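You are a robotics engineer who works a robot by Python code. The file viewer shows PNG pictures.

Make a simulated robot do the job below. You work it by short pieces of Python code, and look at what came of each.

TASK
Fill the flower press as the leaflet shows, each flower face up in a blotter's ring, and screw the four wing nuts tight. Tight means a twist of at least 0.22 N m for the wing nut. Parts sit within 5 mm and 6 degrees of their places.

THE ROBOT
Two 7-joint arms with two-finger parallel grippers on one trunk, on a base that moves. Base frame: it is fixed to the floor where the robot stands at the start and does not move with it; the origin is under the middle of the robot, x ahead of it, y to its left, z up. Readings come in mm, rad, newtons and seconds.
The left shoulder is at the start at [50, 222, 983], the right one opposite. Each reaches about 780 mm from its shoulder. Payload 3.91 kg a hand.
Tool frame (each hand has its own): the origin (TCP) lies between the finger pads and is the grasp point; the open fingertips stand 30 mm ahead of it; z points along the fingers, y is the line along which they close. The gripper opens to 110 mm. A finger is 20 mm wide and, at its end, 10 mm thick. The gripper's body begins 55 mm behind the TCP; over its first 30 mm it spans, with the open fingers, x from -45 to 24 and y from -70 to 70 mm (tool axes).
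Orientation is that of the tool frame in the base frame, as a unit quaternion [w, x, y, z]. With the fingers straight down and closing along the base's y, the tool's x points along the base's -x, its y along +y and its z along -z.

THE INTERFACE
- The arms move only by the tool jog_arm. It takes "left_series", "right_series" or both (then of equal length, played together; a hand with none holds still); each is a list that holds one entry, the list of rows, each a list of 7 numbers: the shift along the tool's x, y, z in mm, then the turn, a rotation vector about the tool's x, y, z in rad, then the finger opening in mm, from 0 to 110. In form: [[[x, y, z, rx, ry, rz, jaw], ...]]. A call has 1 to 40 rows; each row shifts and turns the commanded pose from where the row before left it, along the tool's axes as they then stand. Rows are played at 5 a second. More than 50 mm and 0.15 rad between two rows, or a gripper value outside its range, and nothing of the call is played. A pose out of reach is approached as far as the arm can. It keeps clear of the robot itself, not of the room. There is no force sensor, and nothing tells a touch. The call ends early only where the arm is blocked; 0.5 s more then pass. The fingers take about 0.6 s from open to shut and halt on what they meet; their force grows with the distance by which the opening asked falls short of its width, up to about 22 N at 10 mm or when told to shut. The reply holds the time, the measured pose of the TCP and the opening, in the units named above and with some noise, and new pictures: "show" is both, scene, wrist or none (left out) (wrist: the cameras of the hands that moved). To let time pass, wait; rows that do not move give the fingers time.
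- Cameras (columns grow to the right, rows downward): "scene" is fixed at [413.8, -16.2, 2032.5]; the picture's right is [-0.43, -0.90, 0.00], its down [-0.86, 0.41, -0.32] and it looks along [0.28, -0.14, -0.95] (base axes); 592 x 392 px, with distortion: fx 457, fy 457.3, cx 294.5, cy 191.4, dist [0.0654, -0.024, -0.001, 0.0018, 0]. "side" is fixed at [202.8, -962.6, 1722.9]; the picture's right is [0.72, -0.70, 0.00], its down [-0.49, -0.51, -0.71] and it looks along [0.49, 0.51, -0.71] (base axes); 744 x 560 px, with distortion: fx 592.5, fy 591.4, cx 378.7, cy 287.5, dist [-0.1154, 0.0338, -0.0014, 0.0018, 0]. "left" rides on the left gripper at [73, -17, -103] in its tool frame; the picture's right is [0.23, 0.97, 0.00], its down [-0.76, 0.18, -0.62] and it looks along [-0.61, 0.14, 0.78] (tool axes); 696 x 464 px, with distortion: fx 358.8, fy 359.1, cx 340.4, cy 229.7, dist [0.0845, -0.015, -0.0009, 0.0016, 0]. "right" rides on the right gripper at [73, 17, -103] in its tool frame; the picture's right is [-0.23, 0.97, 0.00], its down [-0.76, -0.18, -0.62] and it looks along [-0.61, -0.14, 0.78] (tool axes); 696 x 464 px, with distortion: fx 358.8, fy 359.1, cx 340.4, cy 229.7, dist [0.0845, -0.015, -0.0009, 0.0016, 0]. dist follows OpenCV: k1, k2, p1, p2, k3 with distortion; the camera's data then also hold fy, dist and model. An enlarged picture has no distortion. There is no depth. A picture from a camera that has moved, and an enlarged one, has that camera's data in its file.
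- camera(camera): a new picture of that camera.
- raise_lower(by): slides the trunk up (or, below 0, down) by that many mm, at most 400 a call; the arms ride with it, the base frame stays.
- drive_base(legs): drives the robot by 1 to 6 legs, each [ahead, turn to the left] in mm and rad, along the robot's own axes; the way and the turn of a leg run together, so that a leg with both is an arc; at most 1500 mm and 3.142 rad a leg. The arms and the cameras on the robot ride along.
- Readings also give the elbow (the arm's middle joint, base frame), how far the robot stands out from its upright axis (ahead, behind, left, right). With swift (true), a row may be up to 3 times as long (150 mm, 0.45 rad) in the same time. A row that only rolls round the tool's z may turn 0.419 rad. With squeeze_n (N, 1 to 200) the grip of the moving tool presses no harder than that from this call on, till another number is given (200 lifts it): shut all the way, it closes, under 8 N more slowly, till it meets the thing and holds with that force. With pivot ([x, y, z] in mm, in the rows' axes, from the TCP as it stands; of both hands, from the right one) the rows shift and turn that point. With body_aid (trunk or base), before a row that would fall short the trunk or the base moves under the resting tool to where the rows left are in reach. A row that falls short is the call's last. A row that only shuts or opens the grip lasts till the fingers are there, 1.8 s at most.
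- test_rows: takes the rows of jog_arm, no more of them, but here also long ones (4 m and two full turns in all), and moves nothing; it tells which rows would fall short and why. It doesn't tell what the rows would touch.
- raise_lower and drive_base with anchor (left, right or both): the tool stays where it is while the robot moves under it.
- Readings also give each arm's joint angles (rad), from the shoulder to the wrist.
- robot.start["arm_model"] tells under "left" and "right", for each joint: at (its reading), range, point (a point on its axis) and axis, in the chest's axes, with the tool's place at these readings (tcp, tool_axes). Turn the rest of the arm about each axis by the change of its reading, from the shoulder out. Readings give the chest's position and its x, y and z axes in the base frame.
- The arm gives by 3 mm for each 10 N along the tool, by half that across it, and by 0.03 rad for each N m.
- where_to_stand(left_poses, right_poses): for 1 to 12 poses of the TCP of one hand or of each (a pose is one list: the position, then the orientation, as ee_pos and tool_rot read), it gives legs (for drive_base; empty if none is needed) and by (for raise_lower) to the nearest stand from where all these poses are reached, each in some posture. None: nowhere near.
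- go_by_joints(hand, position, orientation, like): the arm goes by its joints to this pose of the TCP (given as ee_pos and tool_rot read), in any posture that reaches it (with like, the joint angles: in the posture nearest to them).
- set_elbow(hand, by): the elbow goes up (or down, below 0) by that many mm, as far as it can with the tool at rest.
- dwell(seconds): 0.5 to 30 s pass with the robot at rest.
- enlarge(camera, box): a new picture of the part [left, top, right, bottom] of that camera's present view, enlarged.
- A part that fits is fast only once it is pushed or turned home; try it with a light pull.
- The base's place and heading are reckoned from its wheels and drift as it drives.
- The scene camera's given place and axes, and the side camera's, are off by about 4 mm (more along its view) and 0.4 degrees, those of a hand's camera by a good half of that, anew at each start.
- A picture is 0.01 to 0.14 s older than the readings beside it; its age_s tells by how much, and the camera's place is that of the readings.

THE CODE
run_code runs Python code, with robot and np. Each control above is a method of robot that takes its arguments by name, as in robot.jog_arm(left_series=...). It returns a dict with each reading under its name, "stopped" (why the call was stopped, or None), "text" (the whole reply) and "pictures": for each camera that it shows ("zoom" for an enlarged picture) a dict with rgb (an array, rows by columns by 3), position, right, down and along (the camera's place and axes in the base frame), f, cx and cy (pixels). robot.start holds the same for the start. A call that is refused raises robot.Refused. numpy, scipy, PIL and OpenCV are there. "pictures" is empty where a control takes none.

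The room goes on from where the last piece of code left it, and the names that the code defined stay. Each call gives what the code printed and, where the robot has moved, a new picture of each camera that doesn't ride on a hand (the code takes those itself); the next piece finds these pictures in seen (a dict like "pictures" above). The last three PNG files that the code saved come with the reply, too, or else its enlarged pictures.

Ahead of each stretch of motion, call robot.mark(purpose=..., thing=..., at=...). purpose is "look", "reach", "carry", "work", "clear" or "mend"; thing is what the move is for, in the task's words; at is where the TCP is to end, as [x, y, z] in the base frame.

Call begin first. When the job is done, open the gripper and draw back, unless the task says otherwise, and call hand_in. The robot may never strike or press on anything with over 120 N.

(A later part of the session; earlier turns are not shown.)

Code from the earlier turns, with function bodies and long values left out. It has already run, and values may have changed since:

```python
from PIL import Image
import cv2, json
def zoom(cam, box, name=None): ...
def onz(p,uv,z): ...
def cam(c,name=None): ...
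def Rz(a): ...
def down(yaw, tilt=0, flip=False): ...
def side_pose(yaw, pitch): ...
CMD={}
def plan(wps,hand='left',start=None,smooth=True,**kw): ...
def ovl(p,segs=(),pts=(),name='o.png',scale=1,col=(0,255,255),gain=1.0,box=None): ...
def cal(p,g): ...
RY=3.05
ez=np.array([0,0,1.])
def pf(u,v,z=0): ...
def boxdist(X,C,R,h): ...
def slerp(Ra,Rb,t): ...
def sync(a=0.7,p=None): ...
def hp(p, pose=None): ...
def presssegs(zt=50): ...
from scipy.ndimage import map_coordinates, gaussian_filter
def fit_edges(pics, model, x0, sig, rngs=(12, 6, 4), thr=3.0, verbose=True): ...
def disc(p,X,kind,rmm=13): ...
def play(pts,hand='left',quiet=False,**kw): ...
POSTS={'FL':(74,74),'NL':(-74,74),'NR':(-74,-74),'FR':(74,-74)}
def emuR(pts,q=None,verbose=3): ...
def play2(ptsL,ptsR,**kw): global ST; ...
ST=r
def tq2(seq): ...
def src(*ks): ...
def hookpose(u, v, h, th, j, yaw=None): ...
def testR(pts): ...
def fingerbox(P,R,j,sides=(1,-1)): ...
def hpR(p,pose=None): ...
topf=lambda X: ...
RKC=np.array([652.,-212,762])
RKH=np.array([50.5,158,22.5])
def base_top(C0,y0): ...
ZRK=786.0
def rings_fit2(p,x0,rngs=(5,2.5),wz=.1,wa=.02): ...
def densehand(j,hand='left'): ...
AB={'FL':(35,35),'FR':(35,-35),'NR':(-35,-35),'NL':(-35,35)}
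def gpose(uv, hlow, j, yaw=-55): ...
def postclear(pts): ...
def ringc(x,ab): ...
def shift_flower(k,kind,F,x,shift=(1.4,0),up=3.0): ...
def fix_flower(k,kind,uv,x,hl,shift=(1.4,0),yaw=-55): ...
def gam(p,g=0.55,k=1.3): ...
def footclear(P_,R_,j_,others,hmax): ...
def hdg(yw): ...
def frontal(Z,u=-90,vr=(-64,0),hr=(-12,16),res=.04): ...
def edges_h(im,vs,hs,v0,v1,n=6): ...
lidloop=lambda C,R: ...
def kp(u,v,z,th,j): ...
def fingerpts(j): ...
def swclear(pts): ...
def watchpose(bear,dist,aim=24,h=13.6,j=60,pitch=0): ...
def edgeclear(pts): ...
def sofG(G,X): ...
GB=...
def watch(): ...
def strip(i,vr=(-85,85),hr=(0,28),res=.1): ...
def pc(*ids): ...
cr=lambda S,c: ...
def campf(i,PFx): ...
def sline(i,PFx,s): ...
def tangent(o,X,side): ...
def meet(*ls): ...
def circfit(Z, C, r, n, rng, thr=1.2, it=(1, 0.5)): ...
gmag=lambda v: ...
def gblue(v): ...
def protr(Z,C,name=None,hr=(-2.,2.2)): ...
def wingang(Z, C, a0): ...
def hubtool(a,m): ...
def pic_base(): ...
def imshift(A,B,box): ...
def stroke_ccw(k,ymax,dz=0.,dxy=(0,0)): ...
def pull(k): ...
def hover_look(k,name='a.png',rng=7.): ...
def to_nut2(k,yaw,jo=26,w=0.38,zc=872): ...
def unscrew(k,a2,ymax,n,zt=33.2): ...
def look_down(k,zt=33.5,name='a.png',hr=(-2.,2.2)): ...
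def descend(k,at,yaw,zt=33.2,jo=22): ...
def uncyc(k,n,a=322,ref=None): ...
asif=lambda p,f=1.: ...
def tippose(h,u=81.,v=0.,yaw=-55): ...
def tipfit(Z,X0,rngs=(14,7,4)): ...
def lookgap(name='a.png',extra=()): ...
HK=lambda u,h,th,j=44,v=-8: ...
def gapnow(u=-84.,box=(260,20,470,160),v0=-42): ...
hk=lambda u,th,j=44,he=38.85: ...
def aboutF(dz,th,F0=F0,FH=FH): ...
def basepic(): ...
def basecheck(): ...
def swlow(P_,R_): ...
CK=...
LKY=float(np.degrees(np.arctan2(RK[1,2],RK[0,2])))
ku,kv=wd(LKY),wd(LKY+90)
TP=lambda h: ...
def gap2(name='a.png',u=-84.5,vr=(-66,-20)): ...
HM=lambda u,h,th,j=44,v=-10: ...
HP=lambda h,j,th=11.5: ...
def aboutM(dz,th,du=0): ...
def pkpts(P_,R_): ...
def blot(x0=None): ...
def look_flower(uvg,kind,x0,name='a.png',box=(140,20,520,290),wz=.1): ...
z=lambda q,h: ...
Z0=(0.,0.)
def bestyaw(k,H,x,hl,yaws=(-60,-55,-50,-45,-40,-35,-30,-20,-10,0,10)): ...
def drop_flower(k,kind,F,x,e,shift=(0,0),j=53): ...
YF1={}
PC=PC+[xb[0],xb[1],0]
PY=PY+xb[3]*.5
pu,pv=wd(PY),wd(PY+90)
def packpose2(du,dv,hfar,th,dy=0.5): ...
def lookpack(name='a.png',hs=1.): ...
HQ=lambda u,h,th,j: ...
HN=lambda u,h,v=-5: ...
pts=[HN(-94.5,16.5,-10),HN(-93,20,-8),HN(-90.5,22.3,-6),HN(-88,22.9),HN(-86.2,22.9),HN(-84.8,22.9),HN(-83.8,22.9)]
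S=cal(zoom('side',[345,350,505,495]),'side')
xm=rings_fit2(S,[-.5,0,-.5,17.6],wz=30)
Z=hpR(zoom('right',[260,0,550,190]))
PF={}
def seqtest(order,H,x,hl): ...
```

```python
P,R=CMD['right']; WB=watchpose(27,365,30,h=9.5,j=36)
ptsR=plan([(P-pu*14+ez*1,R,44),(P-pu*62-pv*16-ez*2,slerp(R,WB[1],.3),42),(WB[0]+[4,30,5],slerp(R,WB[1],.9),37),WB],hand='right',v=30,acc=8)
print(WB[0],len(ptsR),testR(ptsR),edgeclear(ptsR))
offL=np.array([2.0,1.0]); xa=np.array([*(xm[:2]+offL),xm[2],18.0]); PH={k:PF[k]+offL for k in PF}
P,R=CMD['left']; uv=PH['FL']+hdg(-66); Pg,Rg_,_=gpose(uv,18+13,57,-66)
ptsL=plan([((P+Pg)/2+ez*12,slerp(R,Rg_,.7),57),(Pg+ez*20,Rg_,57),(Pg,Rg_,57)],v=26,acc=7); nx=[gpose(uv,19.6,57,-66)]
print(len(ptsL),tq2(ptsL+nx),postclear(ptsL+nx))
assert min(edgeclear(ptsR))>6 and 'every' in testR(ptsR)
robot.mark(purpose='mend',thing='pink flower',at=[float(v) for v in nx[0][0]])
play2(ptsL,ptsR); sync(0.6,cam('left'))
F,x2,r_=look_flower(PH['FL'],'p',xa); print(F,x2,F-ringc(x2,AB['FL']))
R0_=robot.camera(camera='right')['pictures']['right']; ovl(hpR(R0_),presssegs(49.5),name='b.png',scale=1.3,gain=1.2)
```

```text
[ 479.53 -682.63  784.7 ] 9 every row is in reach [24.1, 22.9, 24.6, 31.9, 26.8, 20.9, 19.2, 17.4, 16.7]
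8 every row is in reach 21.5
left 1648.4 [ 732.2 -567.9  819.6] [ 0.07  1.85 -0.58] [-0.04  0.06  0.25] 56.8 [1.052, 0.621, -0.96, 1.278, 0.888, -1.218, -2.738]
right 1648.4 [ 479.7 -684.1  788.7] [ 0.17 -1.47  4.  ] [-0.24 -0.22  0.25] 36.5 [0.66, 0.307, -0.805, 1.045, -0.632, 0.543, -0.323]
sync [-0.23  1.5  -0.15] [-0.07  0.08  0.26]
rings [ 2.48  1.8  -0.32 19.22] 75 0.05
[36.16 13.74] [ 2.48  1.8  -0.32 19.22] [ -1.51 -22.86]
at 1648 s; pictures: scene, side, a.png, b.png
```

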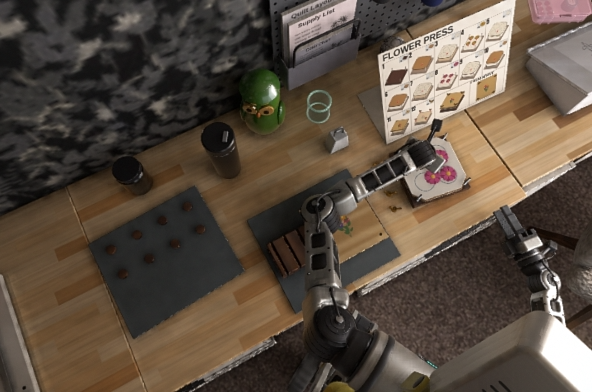

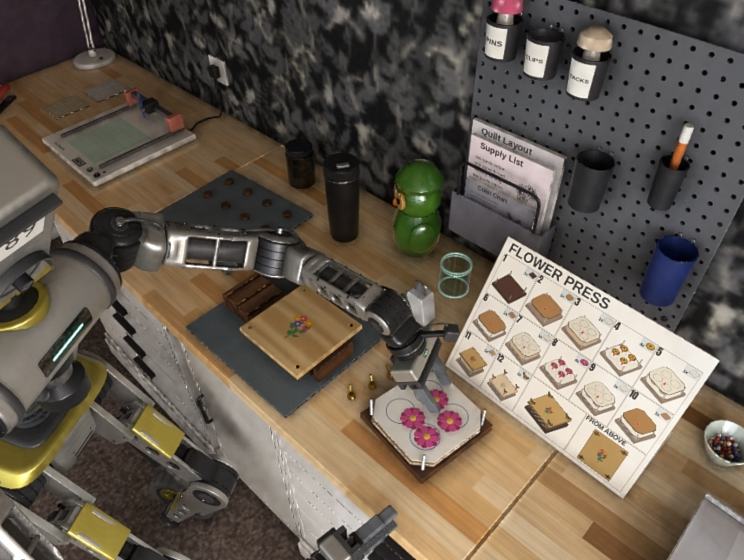

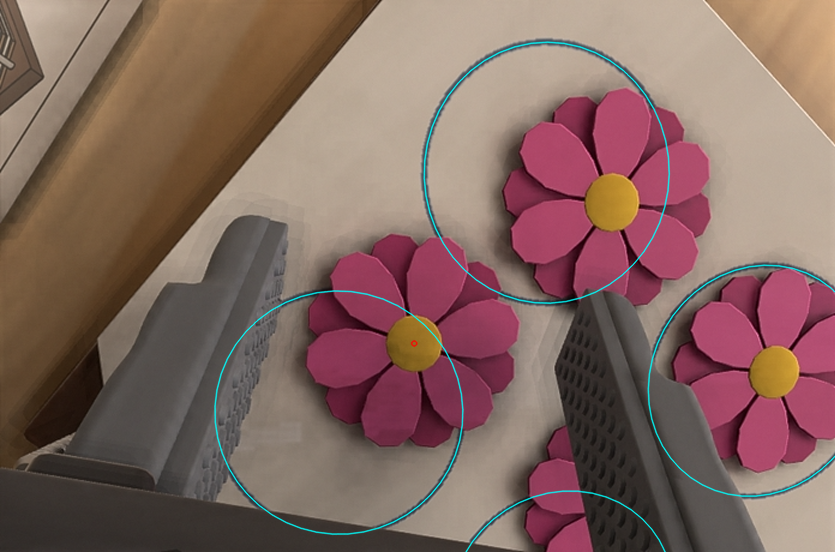

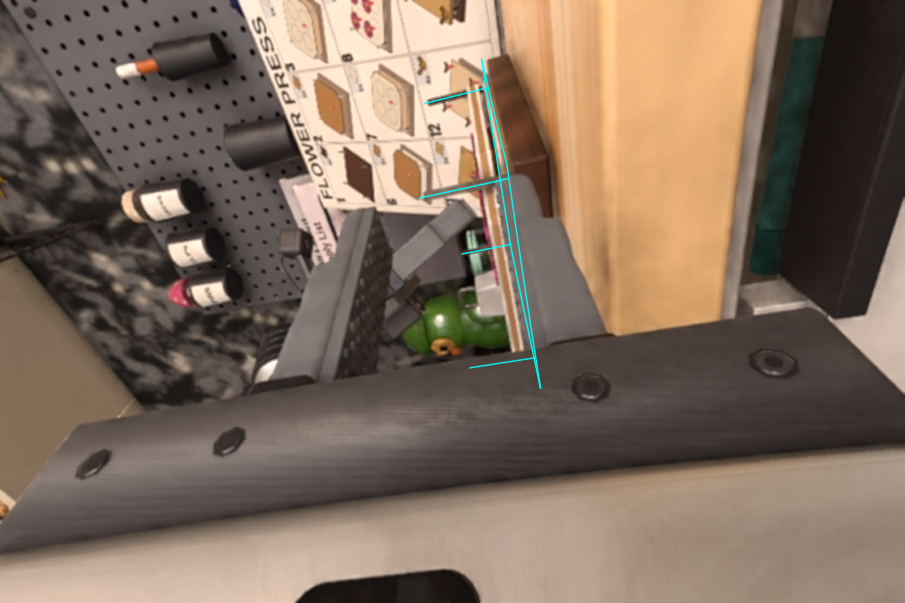

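```python
YR=np.zeros(6); GB0=GB
GB=[(306,45,462,149),(322,128,478,232),(330,185,486,289)]
SC={}; i0=watch()
def showgap(i,name,cent,gamma=.4,sr=(-115,115),hr=(-1,27),res=.1,parts=3):
    G=strip(i,sr,hr,res=res); im=np.ascontiguousarray(np.clip(255*(G['im']/255.)**gamma*1.1,0,255).astype(np.uint8))
    col=lambda s:int(round((G['s'][0]-s)/res)); row=lambda h:int(round((G['h'][0]-h)/res)); out={}
    for k,(uv,hs_) in cent.items():
        X=pf(*uv,0); w=(X-G['o'])*[1,1,0]; nn=np.cross(ez,w/np.linalg.norm(w)); out[k]=[round(float(sofG(G,X+sg*nn*23.3)),1) for sg in(1,-1)]
        for s in out[k]:
            for h0 in hs_: cv2.line(im,(col(s),row(h0-1)),(col(s),row(h0+1)),(0,160,255) if 'N' in k else (0,200,0),2)
    for k,(a,b) in POSTS.items():
        X=pf(a,b,0); w=(X-G['o'])*[1,1,0]; nn=np.cross(ez,w/np.linalg.norm(w))
        for sg in(-1,1):
            s=sofG(G,X+sg*nn*3); cv2.line(im,(col(s),row(23)),(col(s),row(26.5)),(255,0,0),1)
    for s in range(int(sr[0]/10)*10,int(sr[1]),10): cv2.putText(im,str(s),(col(s)-8,row(14.6)),0,.4,(0,0,0),1); cv2.line(im,(col(s),row(12.5)),(col(s),row(14)),(0,0,0),1)
    W_=im.shape[1]//parts; Image.fromarray(np.vstack([im[:,q*W_:(q+1)*W_] for q in range(parts)])).save(name); print(out); return G
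YN={k:YF1[k]-[.55,.2] for k in YF1}
G=showgap(i0,'a.png',{'y'+k:(YN[k],(11.5,4)) for k in YN}); print(topf(G['o']))
```

```text
{'yFL': [29.1, -12.0], 'yFR': [-25.4, -71.1], 'yNR': [14.1, -39.4], 'yNL': [73.0, 25.0]}
[-307.13 -197.22    9.5 ]
at 1648 s; pictures: a.png
```

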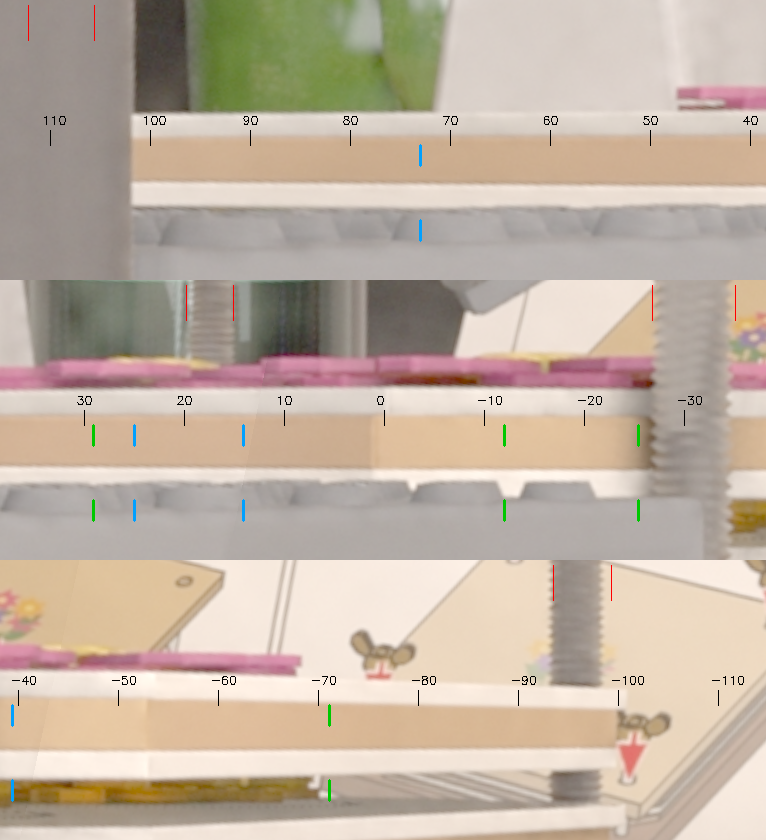

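```python
uv=F+hdg(-66); hl=x2[3]+1.7; Pg,Rg_,_=gpose(uv,hl,57,-66)
ptsL=plan([(Pg+ez*6,Rg_,57),(Pg,Rg_,57)],v=7,acc=4); print(len(ptsL),postclear(ptsL),footclear(Pg,Rg_,57,{q:PF[q]+x2[:2]-xm[:2] for q in PF},x2[3]+6))
play2(ptsL,[(*CMD['right'],50)])
F,x2,r_=look_flower(F,'p',x2); print('off pads',F-uv,'tip over blotter',hl-x2[3])
i1=watch(); G=showgap(i1,'b.png',{'y'+k:(YN[k],(11.5,4)) for k in YN})
```

```text
3 20.7 {'FL': 4.5, 'FR': 8.7, 'NR': 22.5, 'NL': 7.6}
left 1649.3 [ 732.6 -566.1  811. ] [-0.25  2.49  0.89] [-0.01  0.14 -0.13] 56.8 [1.038, 0.621, -0.962, 1.269, 0.888, -1.197, -2.751]
right 1649.3 [ 479.7 -684.1  788.7] [ 0.17 -1.47  4.  ] [-0.18 -0.17  0.08] 49.5 [0.66, 0.307, -0.805, 1.047, -0.632, 0.541, -0.323]
rings [ 2.66  0.4  -0.09 17.61] 80 0.05
off pads [-0.41 -0.38] tip over blotter 3.3184443688682848
{'yFL': [29.1, -12.0], 'yFR': [-25.4, -71.1], 'yNR': [14.1, -39.4], 'yNL': [73.0, 25.0]}
at 1649 s; pictures: scene, side, a.png, b.png
```

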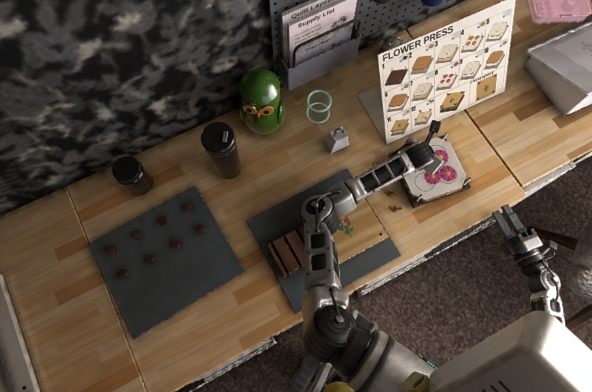

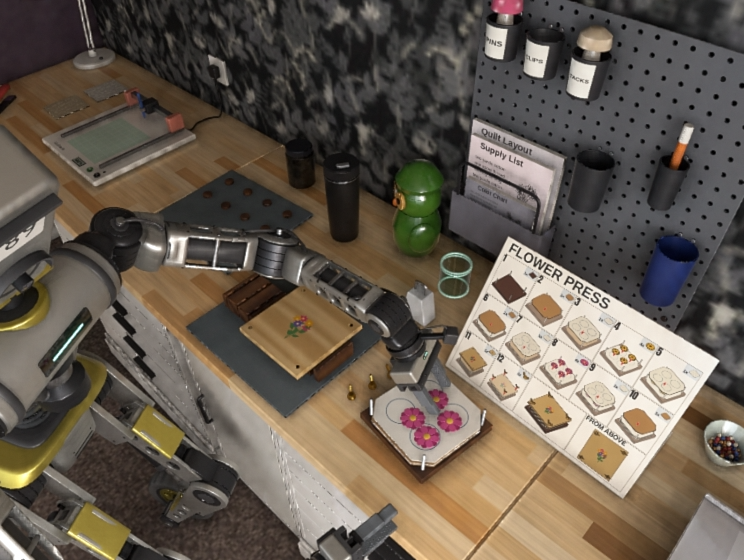

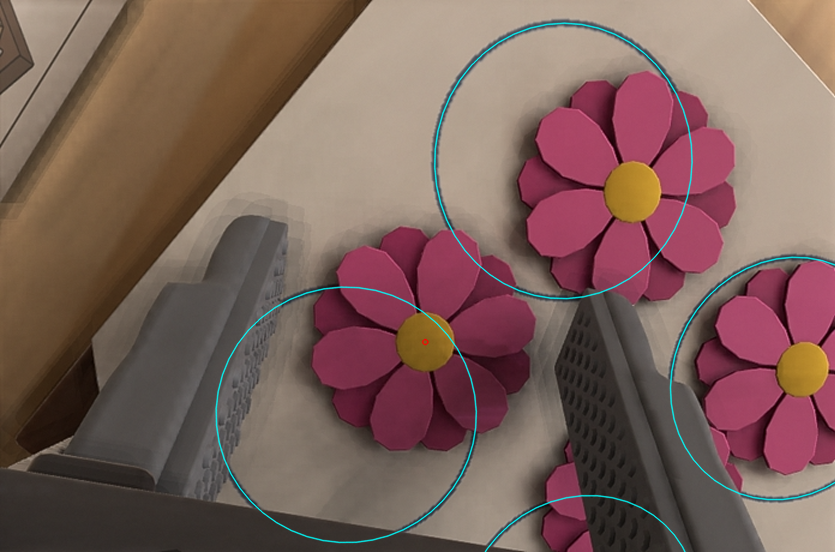

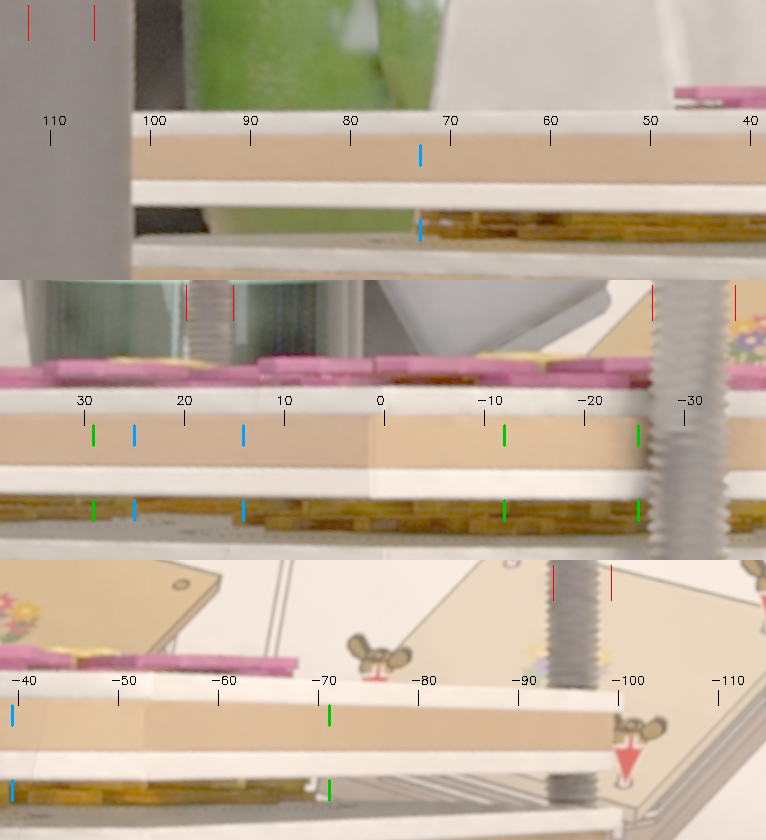

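```python
P,R=CMD['left']; P=P-ez*1.7
play([(P,R,57),(P,R,57),(P,R,0)],quiet=True,squeeze_n=4)
F,x2,r_=look_flower(F,'p',x2); print('gripped',ST['left_opening'],F); assert 42<ST['left_opening']<50
F2,x2,e=shift_flower('FL','p',F,x2,Z0); assert np.linalg.norm(e)<3.5
F2,x2=drop_flower('FL','p',F2,x2,e,Z0)
for k in PF: PH[k]=ringc(x2,AB[k])+PF[k]-ringc(xm,AB[k])
PH['FL']=F2
```

```text
rings [ 2.96  1.66 -0.03 18.55] 71 0.05
gripped 46.0 [36.67 13.83]
rings [ 2.64  2.05 -0.08 17.53] 93 0.05
FL held, off target by [ 0.16 -0.39] opening 45.9
rings [ 2.76  1.7  -0.1  17.69] 99 0.04
FL let go, from ring centre [0.18 0.01]
at 1653 s; pictures: scene, side, a.png
```

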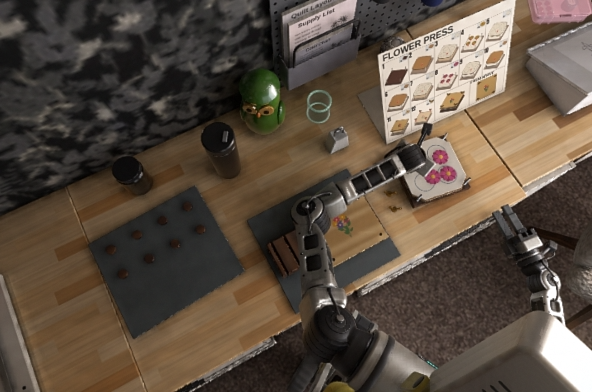

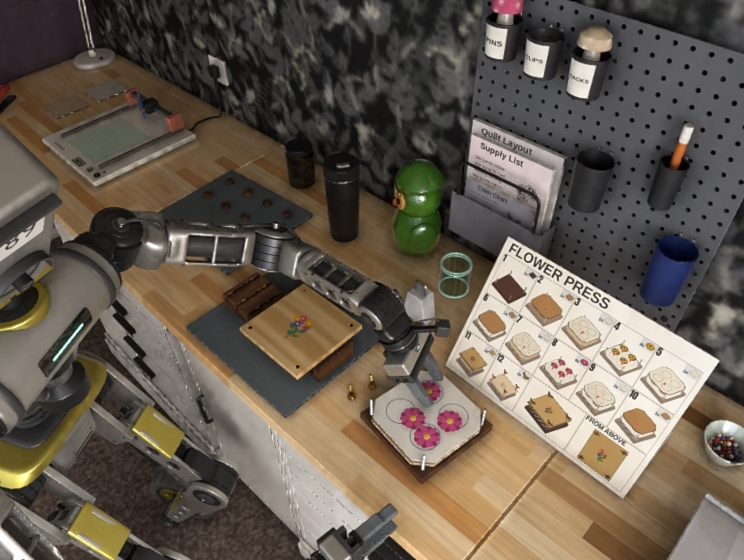

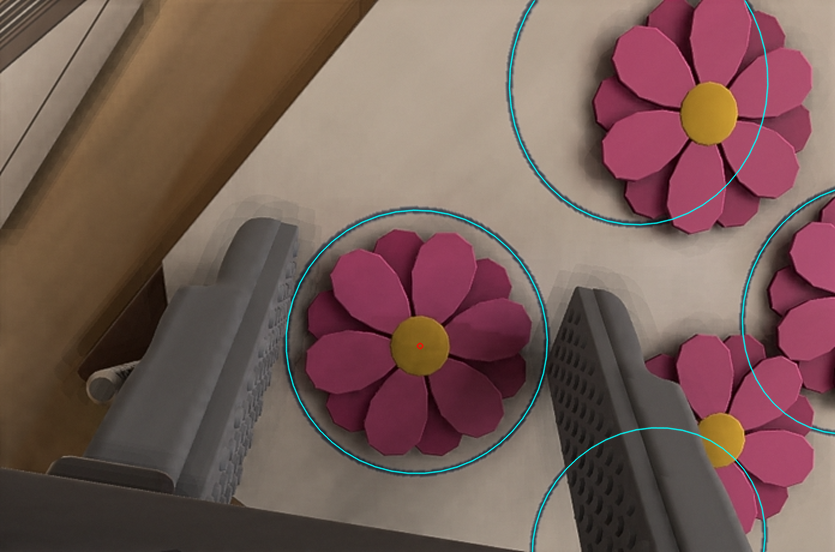

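```python
xa=np.array([2.7,1.5,-0.2,17.9])
F2,x2=fix_flower('FR','p',PH['FR']+hdg(-55),xa,19.5,shift=Z0,yaw=-55); PH['FR']=F2
```

```text
FR 8 every row is in reach 5.9
rings [ 3.46  2.97 -0.19 17.83] 42 0.05
   before grip: flower off the pads by [0.34 2.37] tip over blotter 1.67
rings [ 3.03  2.08 -0.31 17.29] 49 0.04
   gripped 45.1 [ 27.59 -39.55]
few ring points 7
rings [ 3.53  2.26 -0.29 17.87] 72 0.06
FR held, off target by [-0.47 -0.16] opening 45.1
few ring points 10
rings [ 3.97  2.75 -0.24 18.53] 83 0.05
FR let go, from ring centre [-0.76 -0.4 ]
at 1660 s; pictures: scene, side, a.png
```

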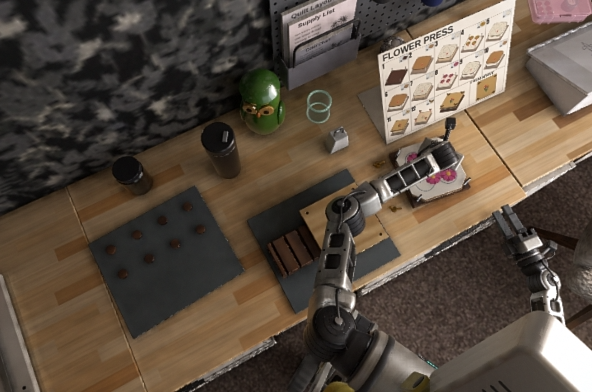

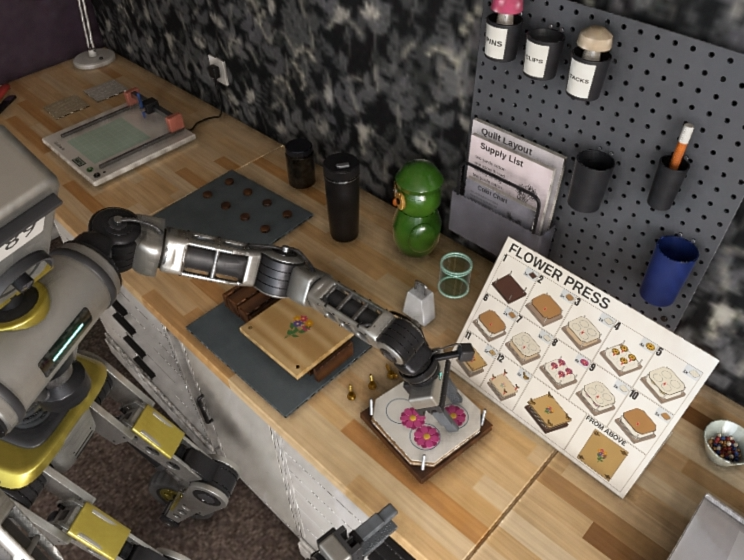

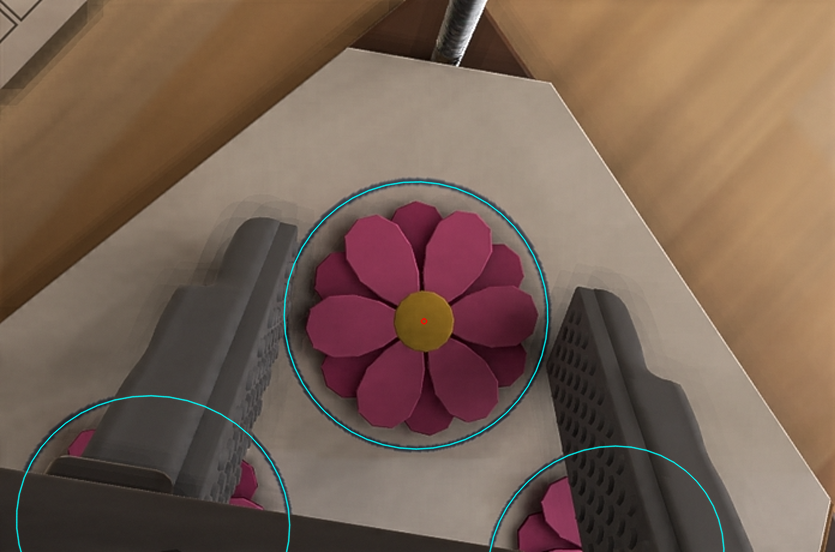

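```python
xa=np.array([3.3,2.0,-0.3,17.9])
for k in('NL','NR'): PH[k]=ringc(xa,AB[k])+PF[k]-ringc(xm,AB[k])
Pf,Rf,_=gpose(PH['NL']+1.5*hdg(-69),19.5,57,-69); print(footclear(Pf,Rf,57,PH,24))
F2,x2=fix_flower('NL','p',PH['NL']+1.5*hdg(-69),xa,19.5,shift=Z0,yaw=-69); PH['NL']=F2
F,_,r_=look_flower(PH['NR'],'p',x2,name='b.png',box=(200,0,620,280)); print('NR',F,F-PH['NR'])
```

```text
{'FL': 7.0, 'FR': 35.7, 'NR': 7.9, 'NL': 5.0}
NL 8 every row is in reach 26.6
rings [ 2.15  0.63 -0.36 18.77] 106 0.06
   before grip: flower off the pads by [-1.24  0.43] tip over blotter 0.73
rings [ 1.94  1.27 -0.37 17.8 ] 105 0.07
   gripped 45.7 [-25.21   9.52]
rings [ 1.4   1.96 -0.39 17.6 ] 134 0.06
NL held, off target by [ 0.49 -0.69] opening 45.9
rings [ 2.    1.23 -0.36 17.89] 128 0.06
NL let go, from ring centre [-0.62  0.52]
rings [ 2.01  1.26 -0.33 17.97] 129 0.05
NR [-32.2  -36.57] [-0.82 -0.13]
at 1666 s; pictures: scene, side, a.png, b.png
```

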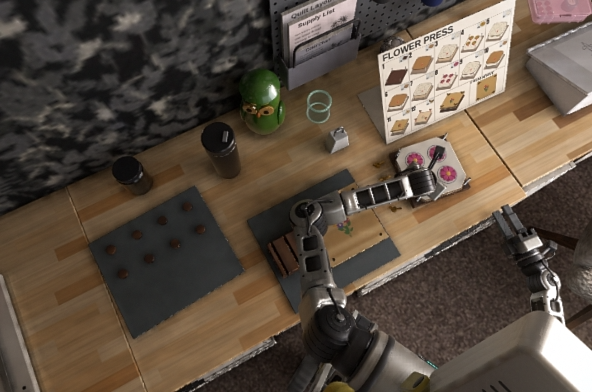

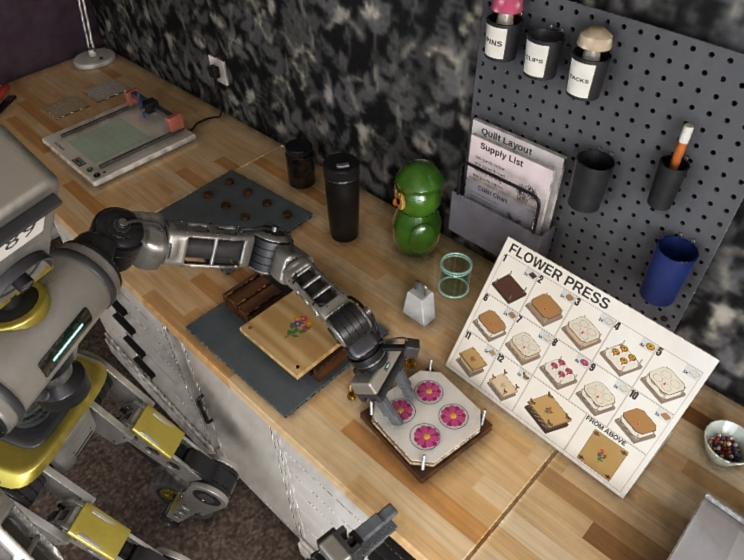

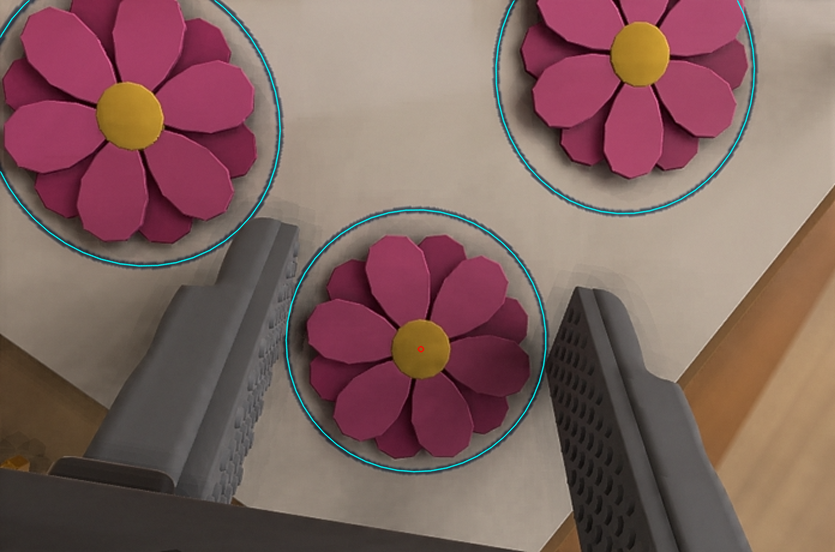

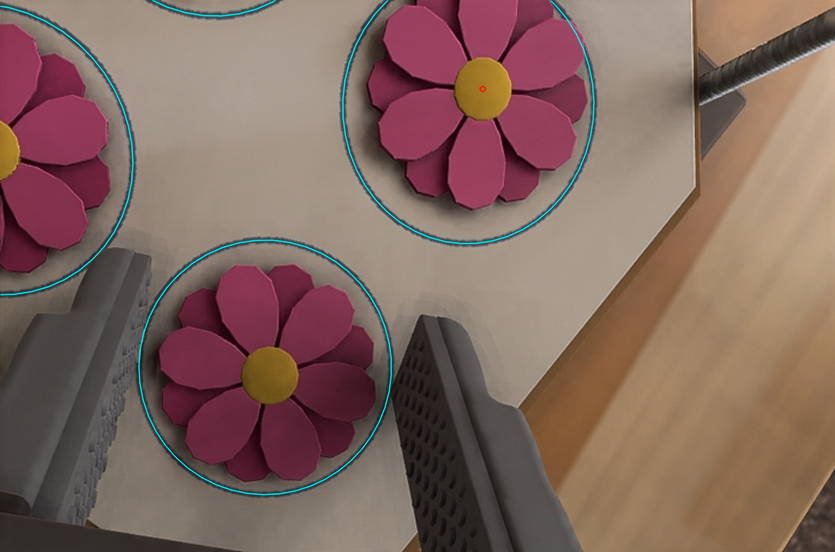

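```python
PH['NR']=F+[.6,.2]; xa=np.array([2.6,1.5,-0.3,17.9])
o=bestyaw('NR',PH,xa,19.5,yaws=(-66,-60,-55,-50))
F2,x2=fix_flower('NR','p',PH['NR']+1.0*hdg(-60),xa,19.5,shift=Z0,yaw=-60); PH['NR']=F2
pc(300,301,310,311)
```

```text
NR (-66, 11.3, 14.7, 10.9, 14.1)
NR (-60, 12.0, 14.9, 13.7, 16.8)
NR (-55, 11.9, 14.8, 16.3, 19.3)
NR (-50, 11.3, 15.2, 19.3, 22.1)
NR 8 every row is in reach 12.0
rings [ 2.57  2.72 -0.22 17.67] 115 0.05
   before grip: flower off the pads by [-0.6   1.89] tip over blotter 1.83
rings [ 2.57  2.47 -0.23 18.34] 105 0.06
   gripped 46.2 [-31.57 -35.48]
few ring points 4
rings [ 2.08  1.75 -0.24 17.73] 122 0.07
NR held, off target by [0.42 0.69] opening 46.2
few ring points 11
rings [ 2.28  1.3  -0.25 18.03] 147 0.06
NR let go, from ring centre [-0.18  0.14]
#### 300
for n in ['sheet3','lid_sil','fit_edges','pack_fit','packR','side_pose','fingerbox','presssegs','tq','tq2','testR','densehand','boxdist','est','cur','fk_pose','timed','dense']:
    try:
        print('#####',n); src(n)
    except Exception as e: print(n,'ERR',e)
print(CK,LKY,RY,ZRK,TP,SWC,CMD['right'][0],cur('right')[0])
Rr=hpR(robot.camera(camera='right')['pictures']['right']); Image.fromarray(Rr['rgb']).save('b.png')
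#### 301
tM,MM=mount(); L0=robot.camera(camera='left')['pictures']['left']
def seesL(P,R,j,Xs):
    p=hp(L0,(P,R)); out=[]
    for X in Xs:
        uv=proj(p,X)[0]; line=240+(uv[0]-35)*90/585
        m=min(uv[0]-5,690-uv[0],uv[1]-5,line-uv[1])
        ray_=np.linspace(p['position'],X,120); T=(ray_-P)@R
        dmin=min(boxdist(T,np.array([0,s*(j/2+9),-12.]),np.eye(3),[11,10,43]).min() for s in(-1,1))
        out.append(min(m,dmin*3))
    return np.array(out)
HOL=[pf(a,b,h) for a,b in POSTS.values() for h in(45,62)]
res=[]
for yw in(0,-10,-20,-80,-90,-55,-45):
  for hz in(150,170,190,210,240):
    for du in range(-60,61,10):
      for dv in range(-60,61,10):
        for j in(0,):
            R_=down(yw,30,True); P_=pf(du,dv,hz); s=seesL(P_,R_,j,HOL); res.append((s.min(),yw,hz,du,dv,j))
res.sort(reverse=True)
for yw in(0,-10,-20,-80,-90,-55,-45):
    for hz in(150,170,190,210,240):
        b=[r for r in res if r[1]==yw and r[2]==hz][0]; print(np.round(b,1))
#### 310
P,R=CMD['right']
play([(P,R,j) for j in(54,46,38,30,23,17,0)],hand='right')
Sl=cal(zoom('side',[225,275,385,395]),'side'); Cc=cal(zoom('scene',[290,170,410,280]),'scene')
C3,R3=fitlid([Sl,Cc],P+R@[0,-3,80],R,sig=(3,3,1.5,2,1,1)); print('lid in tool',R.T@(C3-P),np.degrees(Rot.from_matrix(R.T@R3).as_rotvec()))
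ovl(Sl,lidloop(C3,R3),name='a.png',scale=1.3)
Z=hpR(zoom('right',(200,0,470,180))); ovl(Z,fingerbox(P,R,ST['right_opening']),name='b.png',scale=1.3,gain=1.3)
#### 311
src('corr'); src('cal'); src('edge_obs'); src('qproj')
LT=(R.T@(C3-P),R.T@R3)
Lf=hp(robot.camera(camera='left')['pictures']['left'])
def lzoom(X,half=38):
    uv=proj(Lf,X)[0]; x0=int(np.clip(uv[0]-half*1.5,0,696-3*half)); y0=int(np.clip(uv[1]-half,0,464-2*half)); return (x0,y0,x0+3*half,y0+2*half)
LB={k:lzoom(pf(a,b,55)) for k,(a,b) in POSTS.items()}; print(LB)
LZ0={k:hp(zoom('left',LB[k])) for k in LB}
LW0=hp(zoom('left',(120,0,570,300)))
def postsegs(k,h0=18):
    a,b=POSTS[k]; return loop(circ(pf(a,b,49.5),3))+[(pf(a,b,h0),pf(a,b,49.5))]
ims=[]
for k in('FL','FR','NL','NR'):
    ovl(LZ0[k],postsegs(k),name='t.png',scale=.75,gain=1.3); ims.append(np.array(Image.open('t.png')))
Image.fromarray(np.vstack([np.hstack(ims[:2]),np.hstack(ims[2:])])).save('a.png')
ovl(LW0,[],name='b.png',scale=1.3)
at 1670 s; pictures: scene, side, a.png
```

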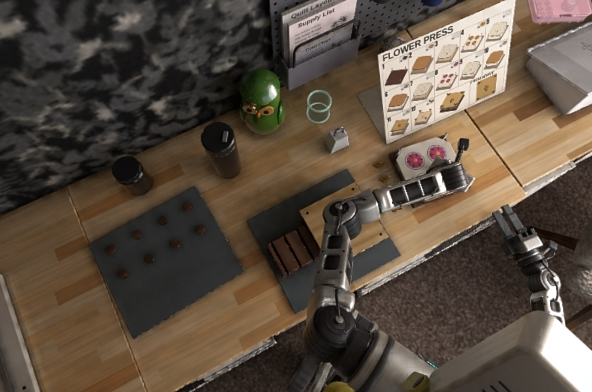

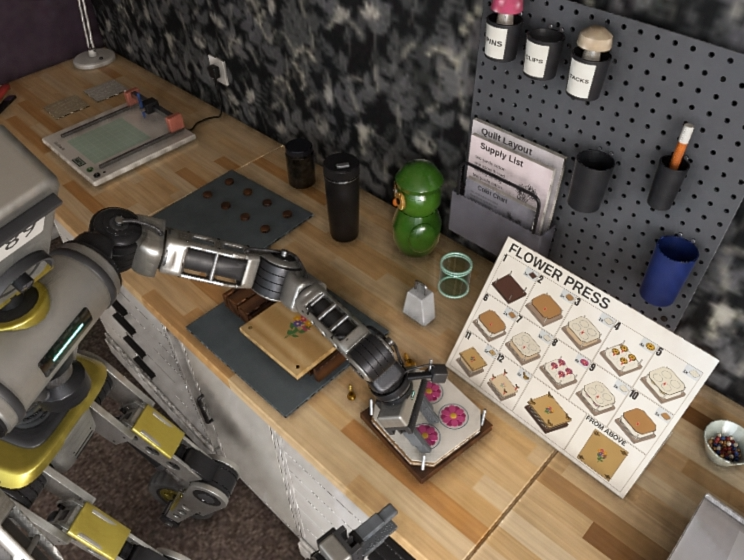

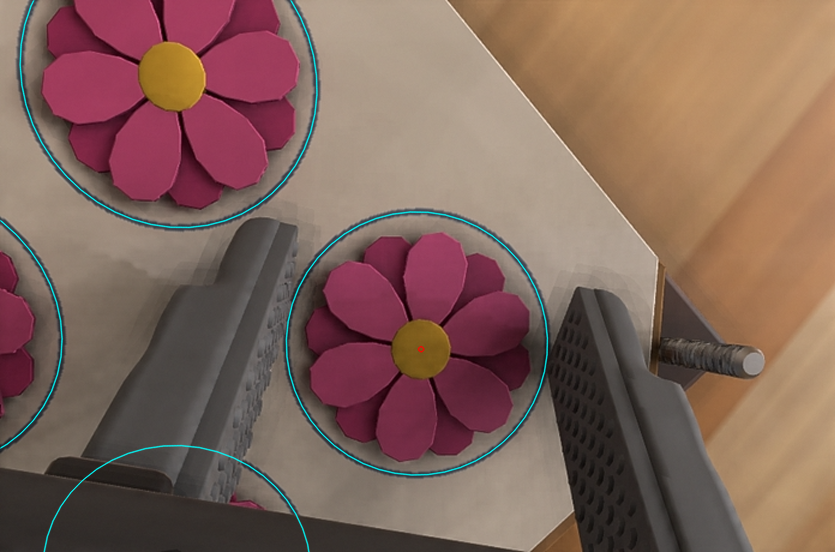

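```python
print(RKC,RKH,ZRK)
P,R=CMD['right']; CMD['right']=(P+ez*2.2,R)
KR=np.array([ku,kv,ez]).T; K0=CK-[0,0,6]
P,R=CMD['left']; RV=down(-10,30,True); PV=pf(-30,20,190)
ptsL=plan([(P+ez*14,R,53),(P+ez*45+(PV-P)*[.1,.1,0],R,53),(PV,RV,0)],v=30,acc=7)
print(len(ptsL),tq2(ptsL),postclear(ptsL),[round(p[2]) for p in ptsL])
P,R=CMD['right']; Pa,Ra,_=kp(-132,-2,814,6.2,58)
ptsR=plan([(P+[0,70,16],slerp(R,Ra,.2),52),(np.array([492,-440,816.]),slerp(R,Ra,.75),56),(Pa-ku*10-kv*30+ez*1,Ra,58),(Pa,Ra,58)],hand='right',v=42,acc=10)
nx=[kp(-104,-2,813.6,6.2,58),kp(-88,-2,813.2,6.2,58)]
print(len(ptsR),testR(ptsR+nx),edgeclear(ptsR+nx)); print(swclear(ptsR+nx)); print([round(float(boxdist(p[0]+fingerpts(p[2])@p[1].T,RKC,Rz(RY),RKH).min())) for p in nx])
n=max(len(ptsL),len(ptsR)); print([round(float(np.linalg.norm((a[0]+densehand(a[2])@a[1].T)[:,None]-(b[0]+densehand(b[2],'right')@b[1].T)[None],axis=2).min())) for a,b in zip(ptsL+[ptsL[-1]]*n,ptsR+[ptsR[-1]]*(n-len(ptsR)))])
o=emuR(ptsR+nx,verbose=4)
```

```text
[ 652. -212.  762.] [ 50.5 158.   22.5] 786.0
12 every row is in reach 14.3 [53, 53, 53, 49, 41, 33, 25, 17, 10, 5, 2, 0]
13 every row is in reach [14.3, 19.0, 24.4, 27.8, 30.6, 32.9, 33.9, 33.0, 28.2, 27.5, 26.2, 25.6, 25.3, 9.9, 9.5]
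[304.7, 285.8, 257.2, 218.6, 177.5, 136.8, 97.2, 61.4, 39.6, 32.1, 25.8, 20.6, 17.9, 4.5, 2.8]
[29, 13]
[93, 83, 72, 75, 94, 115, 137, 159, 180, 200, 218, 231, 238]
1 [ 480. -673.  790.] [ 0.64  0.33 -0.83  1.11 -0.63  0.5  -0.3 ] E [  52. -511.  847.] W [ 290. -664.  790.] 0.0
5 [ 482. -543.  811.] [ 0.6   0.48 -1.13  1.64 -0.66  0.05 -0.17] E [   7. -513.  849.] W [ 293. -542.  819.] 0.0
9 [ 500. -377.  816.] [ 0.65  0.35 -1.5   1.9  -0.62 -0.45 -0.26] E [  49. -505.  842.] W [ 311. -384.  834.] 0.0
13 [ 520. -279.  814.] [ 0.58  0.12 -1.62  1.86 -0.66 -0.66 -0.33] E [  99. -459.  819.] W [ 331. -289.  835.] 0.0
15 [ 564. -277.  813.] [ 0.6  -0.01 -1.59  1.69 -0.63 -0.61 -0.33] E [ 134. -445.  823.] W [ 375. -287.  834.] 0.0
at 1670 s; pictures: scene, side
```

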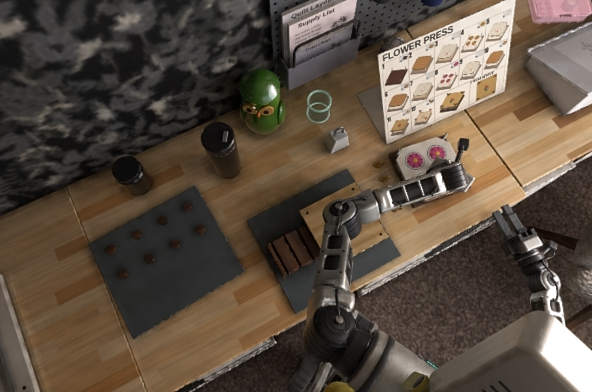

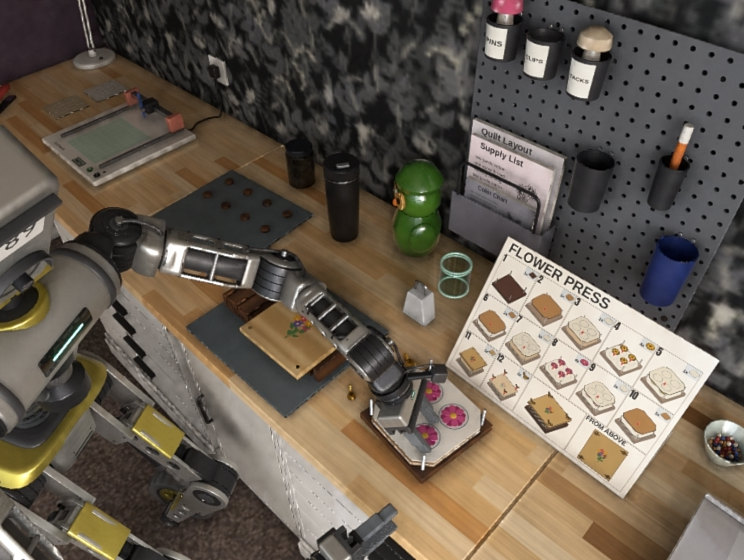

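```python
ptsR=[(p[0],p[1],min(62,p[2]+(p[2]-50)*.5)) for p in ptsR]
robot.mark(purpose='mend',thing='lid',at=[float(v) for v in nx[-1][0]])
play2(ptsL,ptsR)
S=cal(zoom('side',[345,350,505,495]),'side'); xm=rings_fit2(S,[0,0,0,17.6],rngs=(2.8,2),wz=30,wa=.02); PF1_={}
xb=fit_edges([S],base_top(PC,PY),[0,0,0,0],(3,3,.01,1.5),rngs=(6,4,3))
for k in AB:
    X=pf(*ringc(xm,AB[k]),17.6+3.7); uv,_=disc(S,X,'p'); PF1_[k]=topf(onz(S,uv,X[2]))[:2]; print(k,'from ring',(PF1_[k]-ringc(xm,AB[k])).round(2),'from nominal',(PF1_[k]-AB[k]).round(2))
Lf=hp(robot.camera(camera='left')['pictures']['left']); ovl(Lf,presssegs(49.5)[:4],name='c.png',scale=1.3)
P,R=CMD['right']; Z=hpR(zoom('right',(230,20,530,220))); Rk=side_pose(LKY,0); ovl(Z,fingerbox(P,R,62)+lidloop(CK,Rk),name='a.png',scale=1.3,gain=1.3)
im,vs,hs=frontal(Z,u=-90,vr=(-70,-10),hr=(-16,22))
for v0 in(-55,-40): print(v0,edges_h(im,vs,hs,v0,v0+6,8))
Image.fromarray(S['rgb']).save('b.png')
```

```text
left 1673.4 [ 670.5 -561.   949.1] [0.29 0.55 0.9 ] [ 0.1  -0.15 -0.18] 19.3 [1.3, 0.34, -0.955, 1.3, 0.581, -1.963, -1.723]
right 1673.4 [ 521.1 -278.   815.7] [1.35 1.21 1.7 ] [ 0.04 -0.12 -0.16] 61.8 [0.572, 0.113, -1.62, 1.848, -0.674, -0.654, -0.33]
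rings [ 0.3  -0.1  -0.52 17.6 ] 306 0.09
fit [-0.   -0.17 -0.    0.01] n [60] med 0.1
FL from ring [-0.02 -0.13] from nominal [ 0.59 -0.55]
FR from ring [-1.08 -0.75] from nominal [-1.1  -1.16]
NR from ring [-0.61 -0.21] from nominal [-0.63  0.  ]
NL from ring [-0.95  0.28] from nominal [-0.33  0.5 ]
-55 [(13.72, 5.4), (12.68, 4.2), (12.36, 2.2), (11.76, 4.8), (-0.12, 17.7), (-3.12, 20.1), (-5.28, 28.9), (-8.12, 2.3)]
-40 [(16.44, 1.7), (13.88, 34.7), (12.68, 3.7), (11.76, 5.3), (-0.12, 18.8), (-1.88, 2.2), (-3.12, 21.8), (-5.28, 37.3)]
at 1674 s; pictures: scene, side, c.png, a.png, b.png
```

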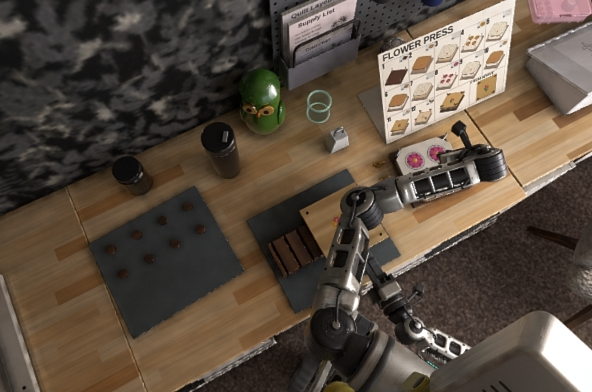

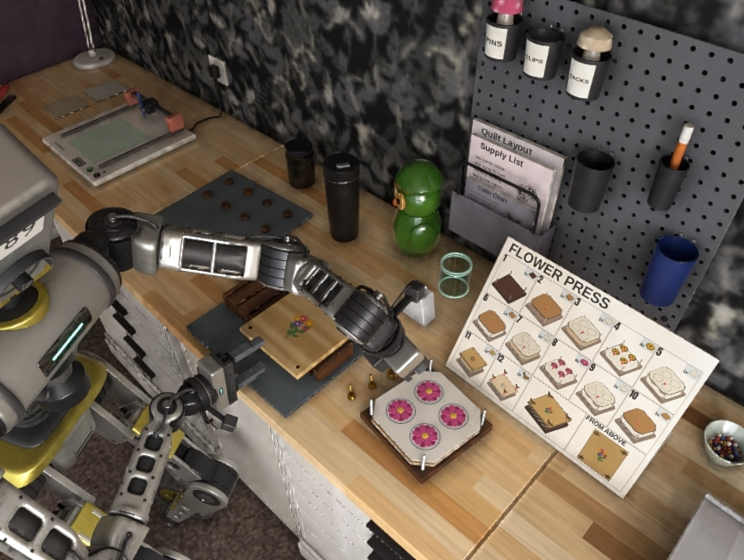

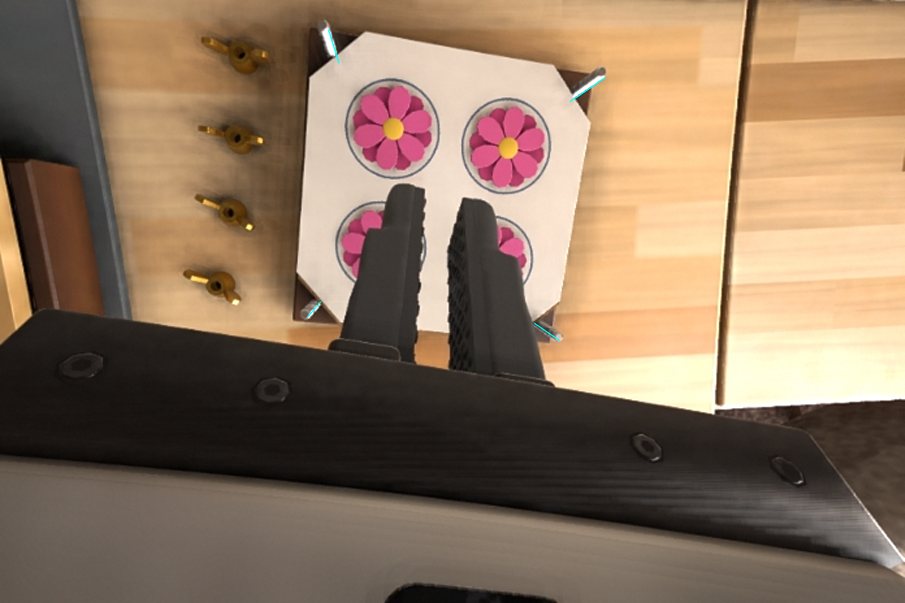

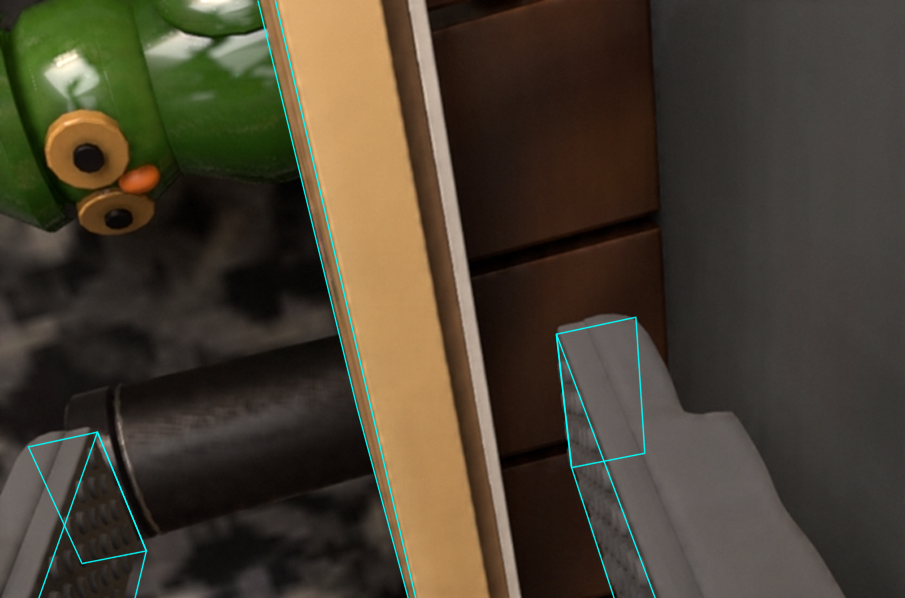

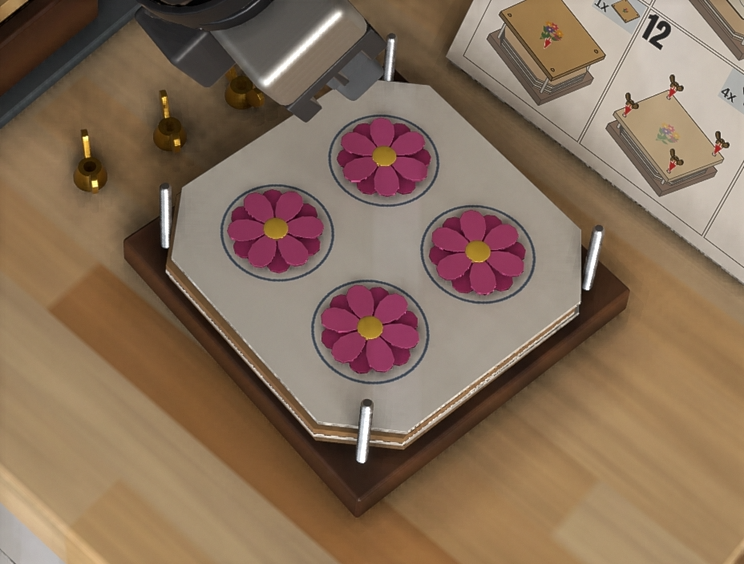

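```python
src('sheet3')
Z1=hpR(zoom('right',(250,0,400,100))); Z2=hpR(zoom('right',(300,150,460,270)))
ims=[]
for Z,vr in((Z1,(-80,-30)),(Z2,(-10,60))):
    im,vs,hs=frontal(Z,u=-86.3,vr=vr,hr=(-10,6)); ims.append(np.clip(255*(im/255.)**.55,0,255).astype(np.uint8)[:,::-1])
    for h0,h1 in((-3.2,-1.8),(-5.4,-4.3)):
        pr=np.log(im[(hs>h0)&(hs<h1)].mean((0,2))+3); g=np.abs(np.gradient(gaussian_filter(pr,2))); pk=sorted([i for i in range(5,len(g)-5) if g[i]==g[max(0,i-12):i+13].max()],key=lambda i:-g[i])[:4]
        print(vr,h0,[(round(float(vs[i]),1),round(float(g[i]*100),1)) for i in pk])
W=max(i.shape[1] for i in ims); Image.fromarray(np.vstack([np.pad(i,((0,4),(0,W-i.shape[1]),(0,0))) for i in ims])).save('a.png')
Image.fromarray(gam(robot.camera(camera='right')['pictures']['right'],.7,1.1)).resize((1044,696)).save('b.png')
```

```text
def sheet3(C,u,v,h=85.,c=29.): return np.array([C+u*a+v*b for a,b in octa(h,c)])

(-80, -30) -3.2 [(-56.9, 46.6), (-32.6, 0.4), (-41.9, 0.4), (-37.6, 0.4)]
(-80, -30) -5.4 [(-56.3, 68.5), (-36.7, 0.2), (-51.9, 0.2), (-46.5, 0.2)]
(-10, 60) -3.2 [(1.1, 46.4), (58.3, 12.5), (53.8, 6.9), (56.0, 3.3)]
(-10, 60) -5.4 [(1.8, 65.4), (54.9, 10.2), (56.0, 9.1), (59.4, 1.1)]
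at 1674 s; pictures: a.png, b.png
```

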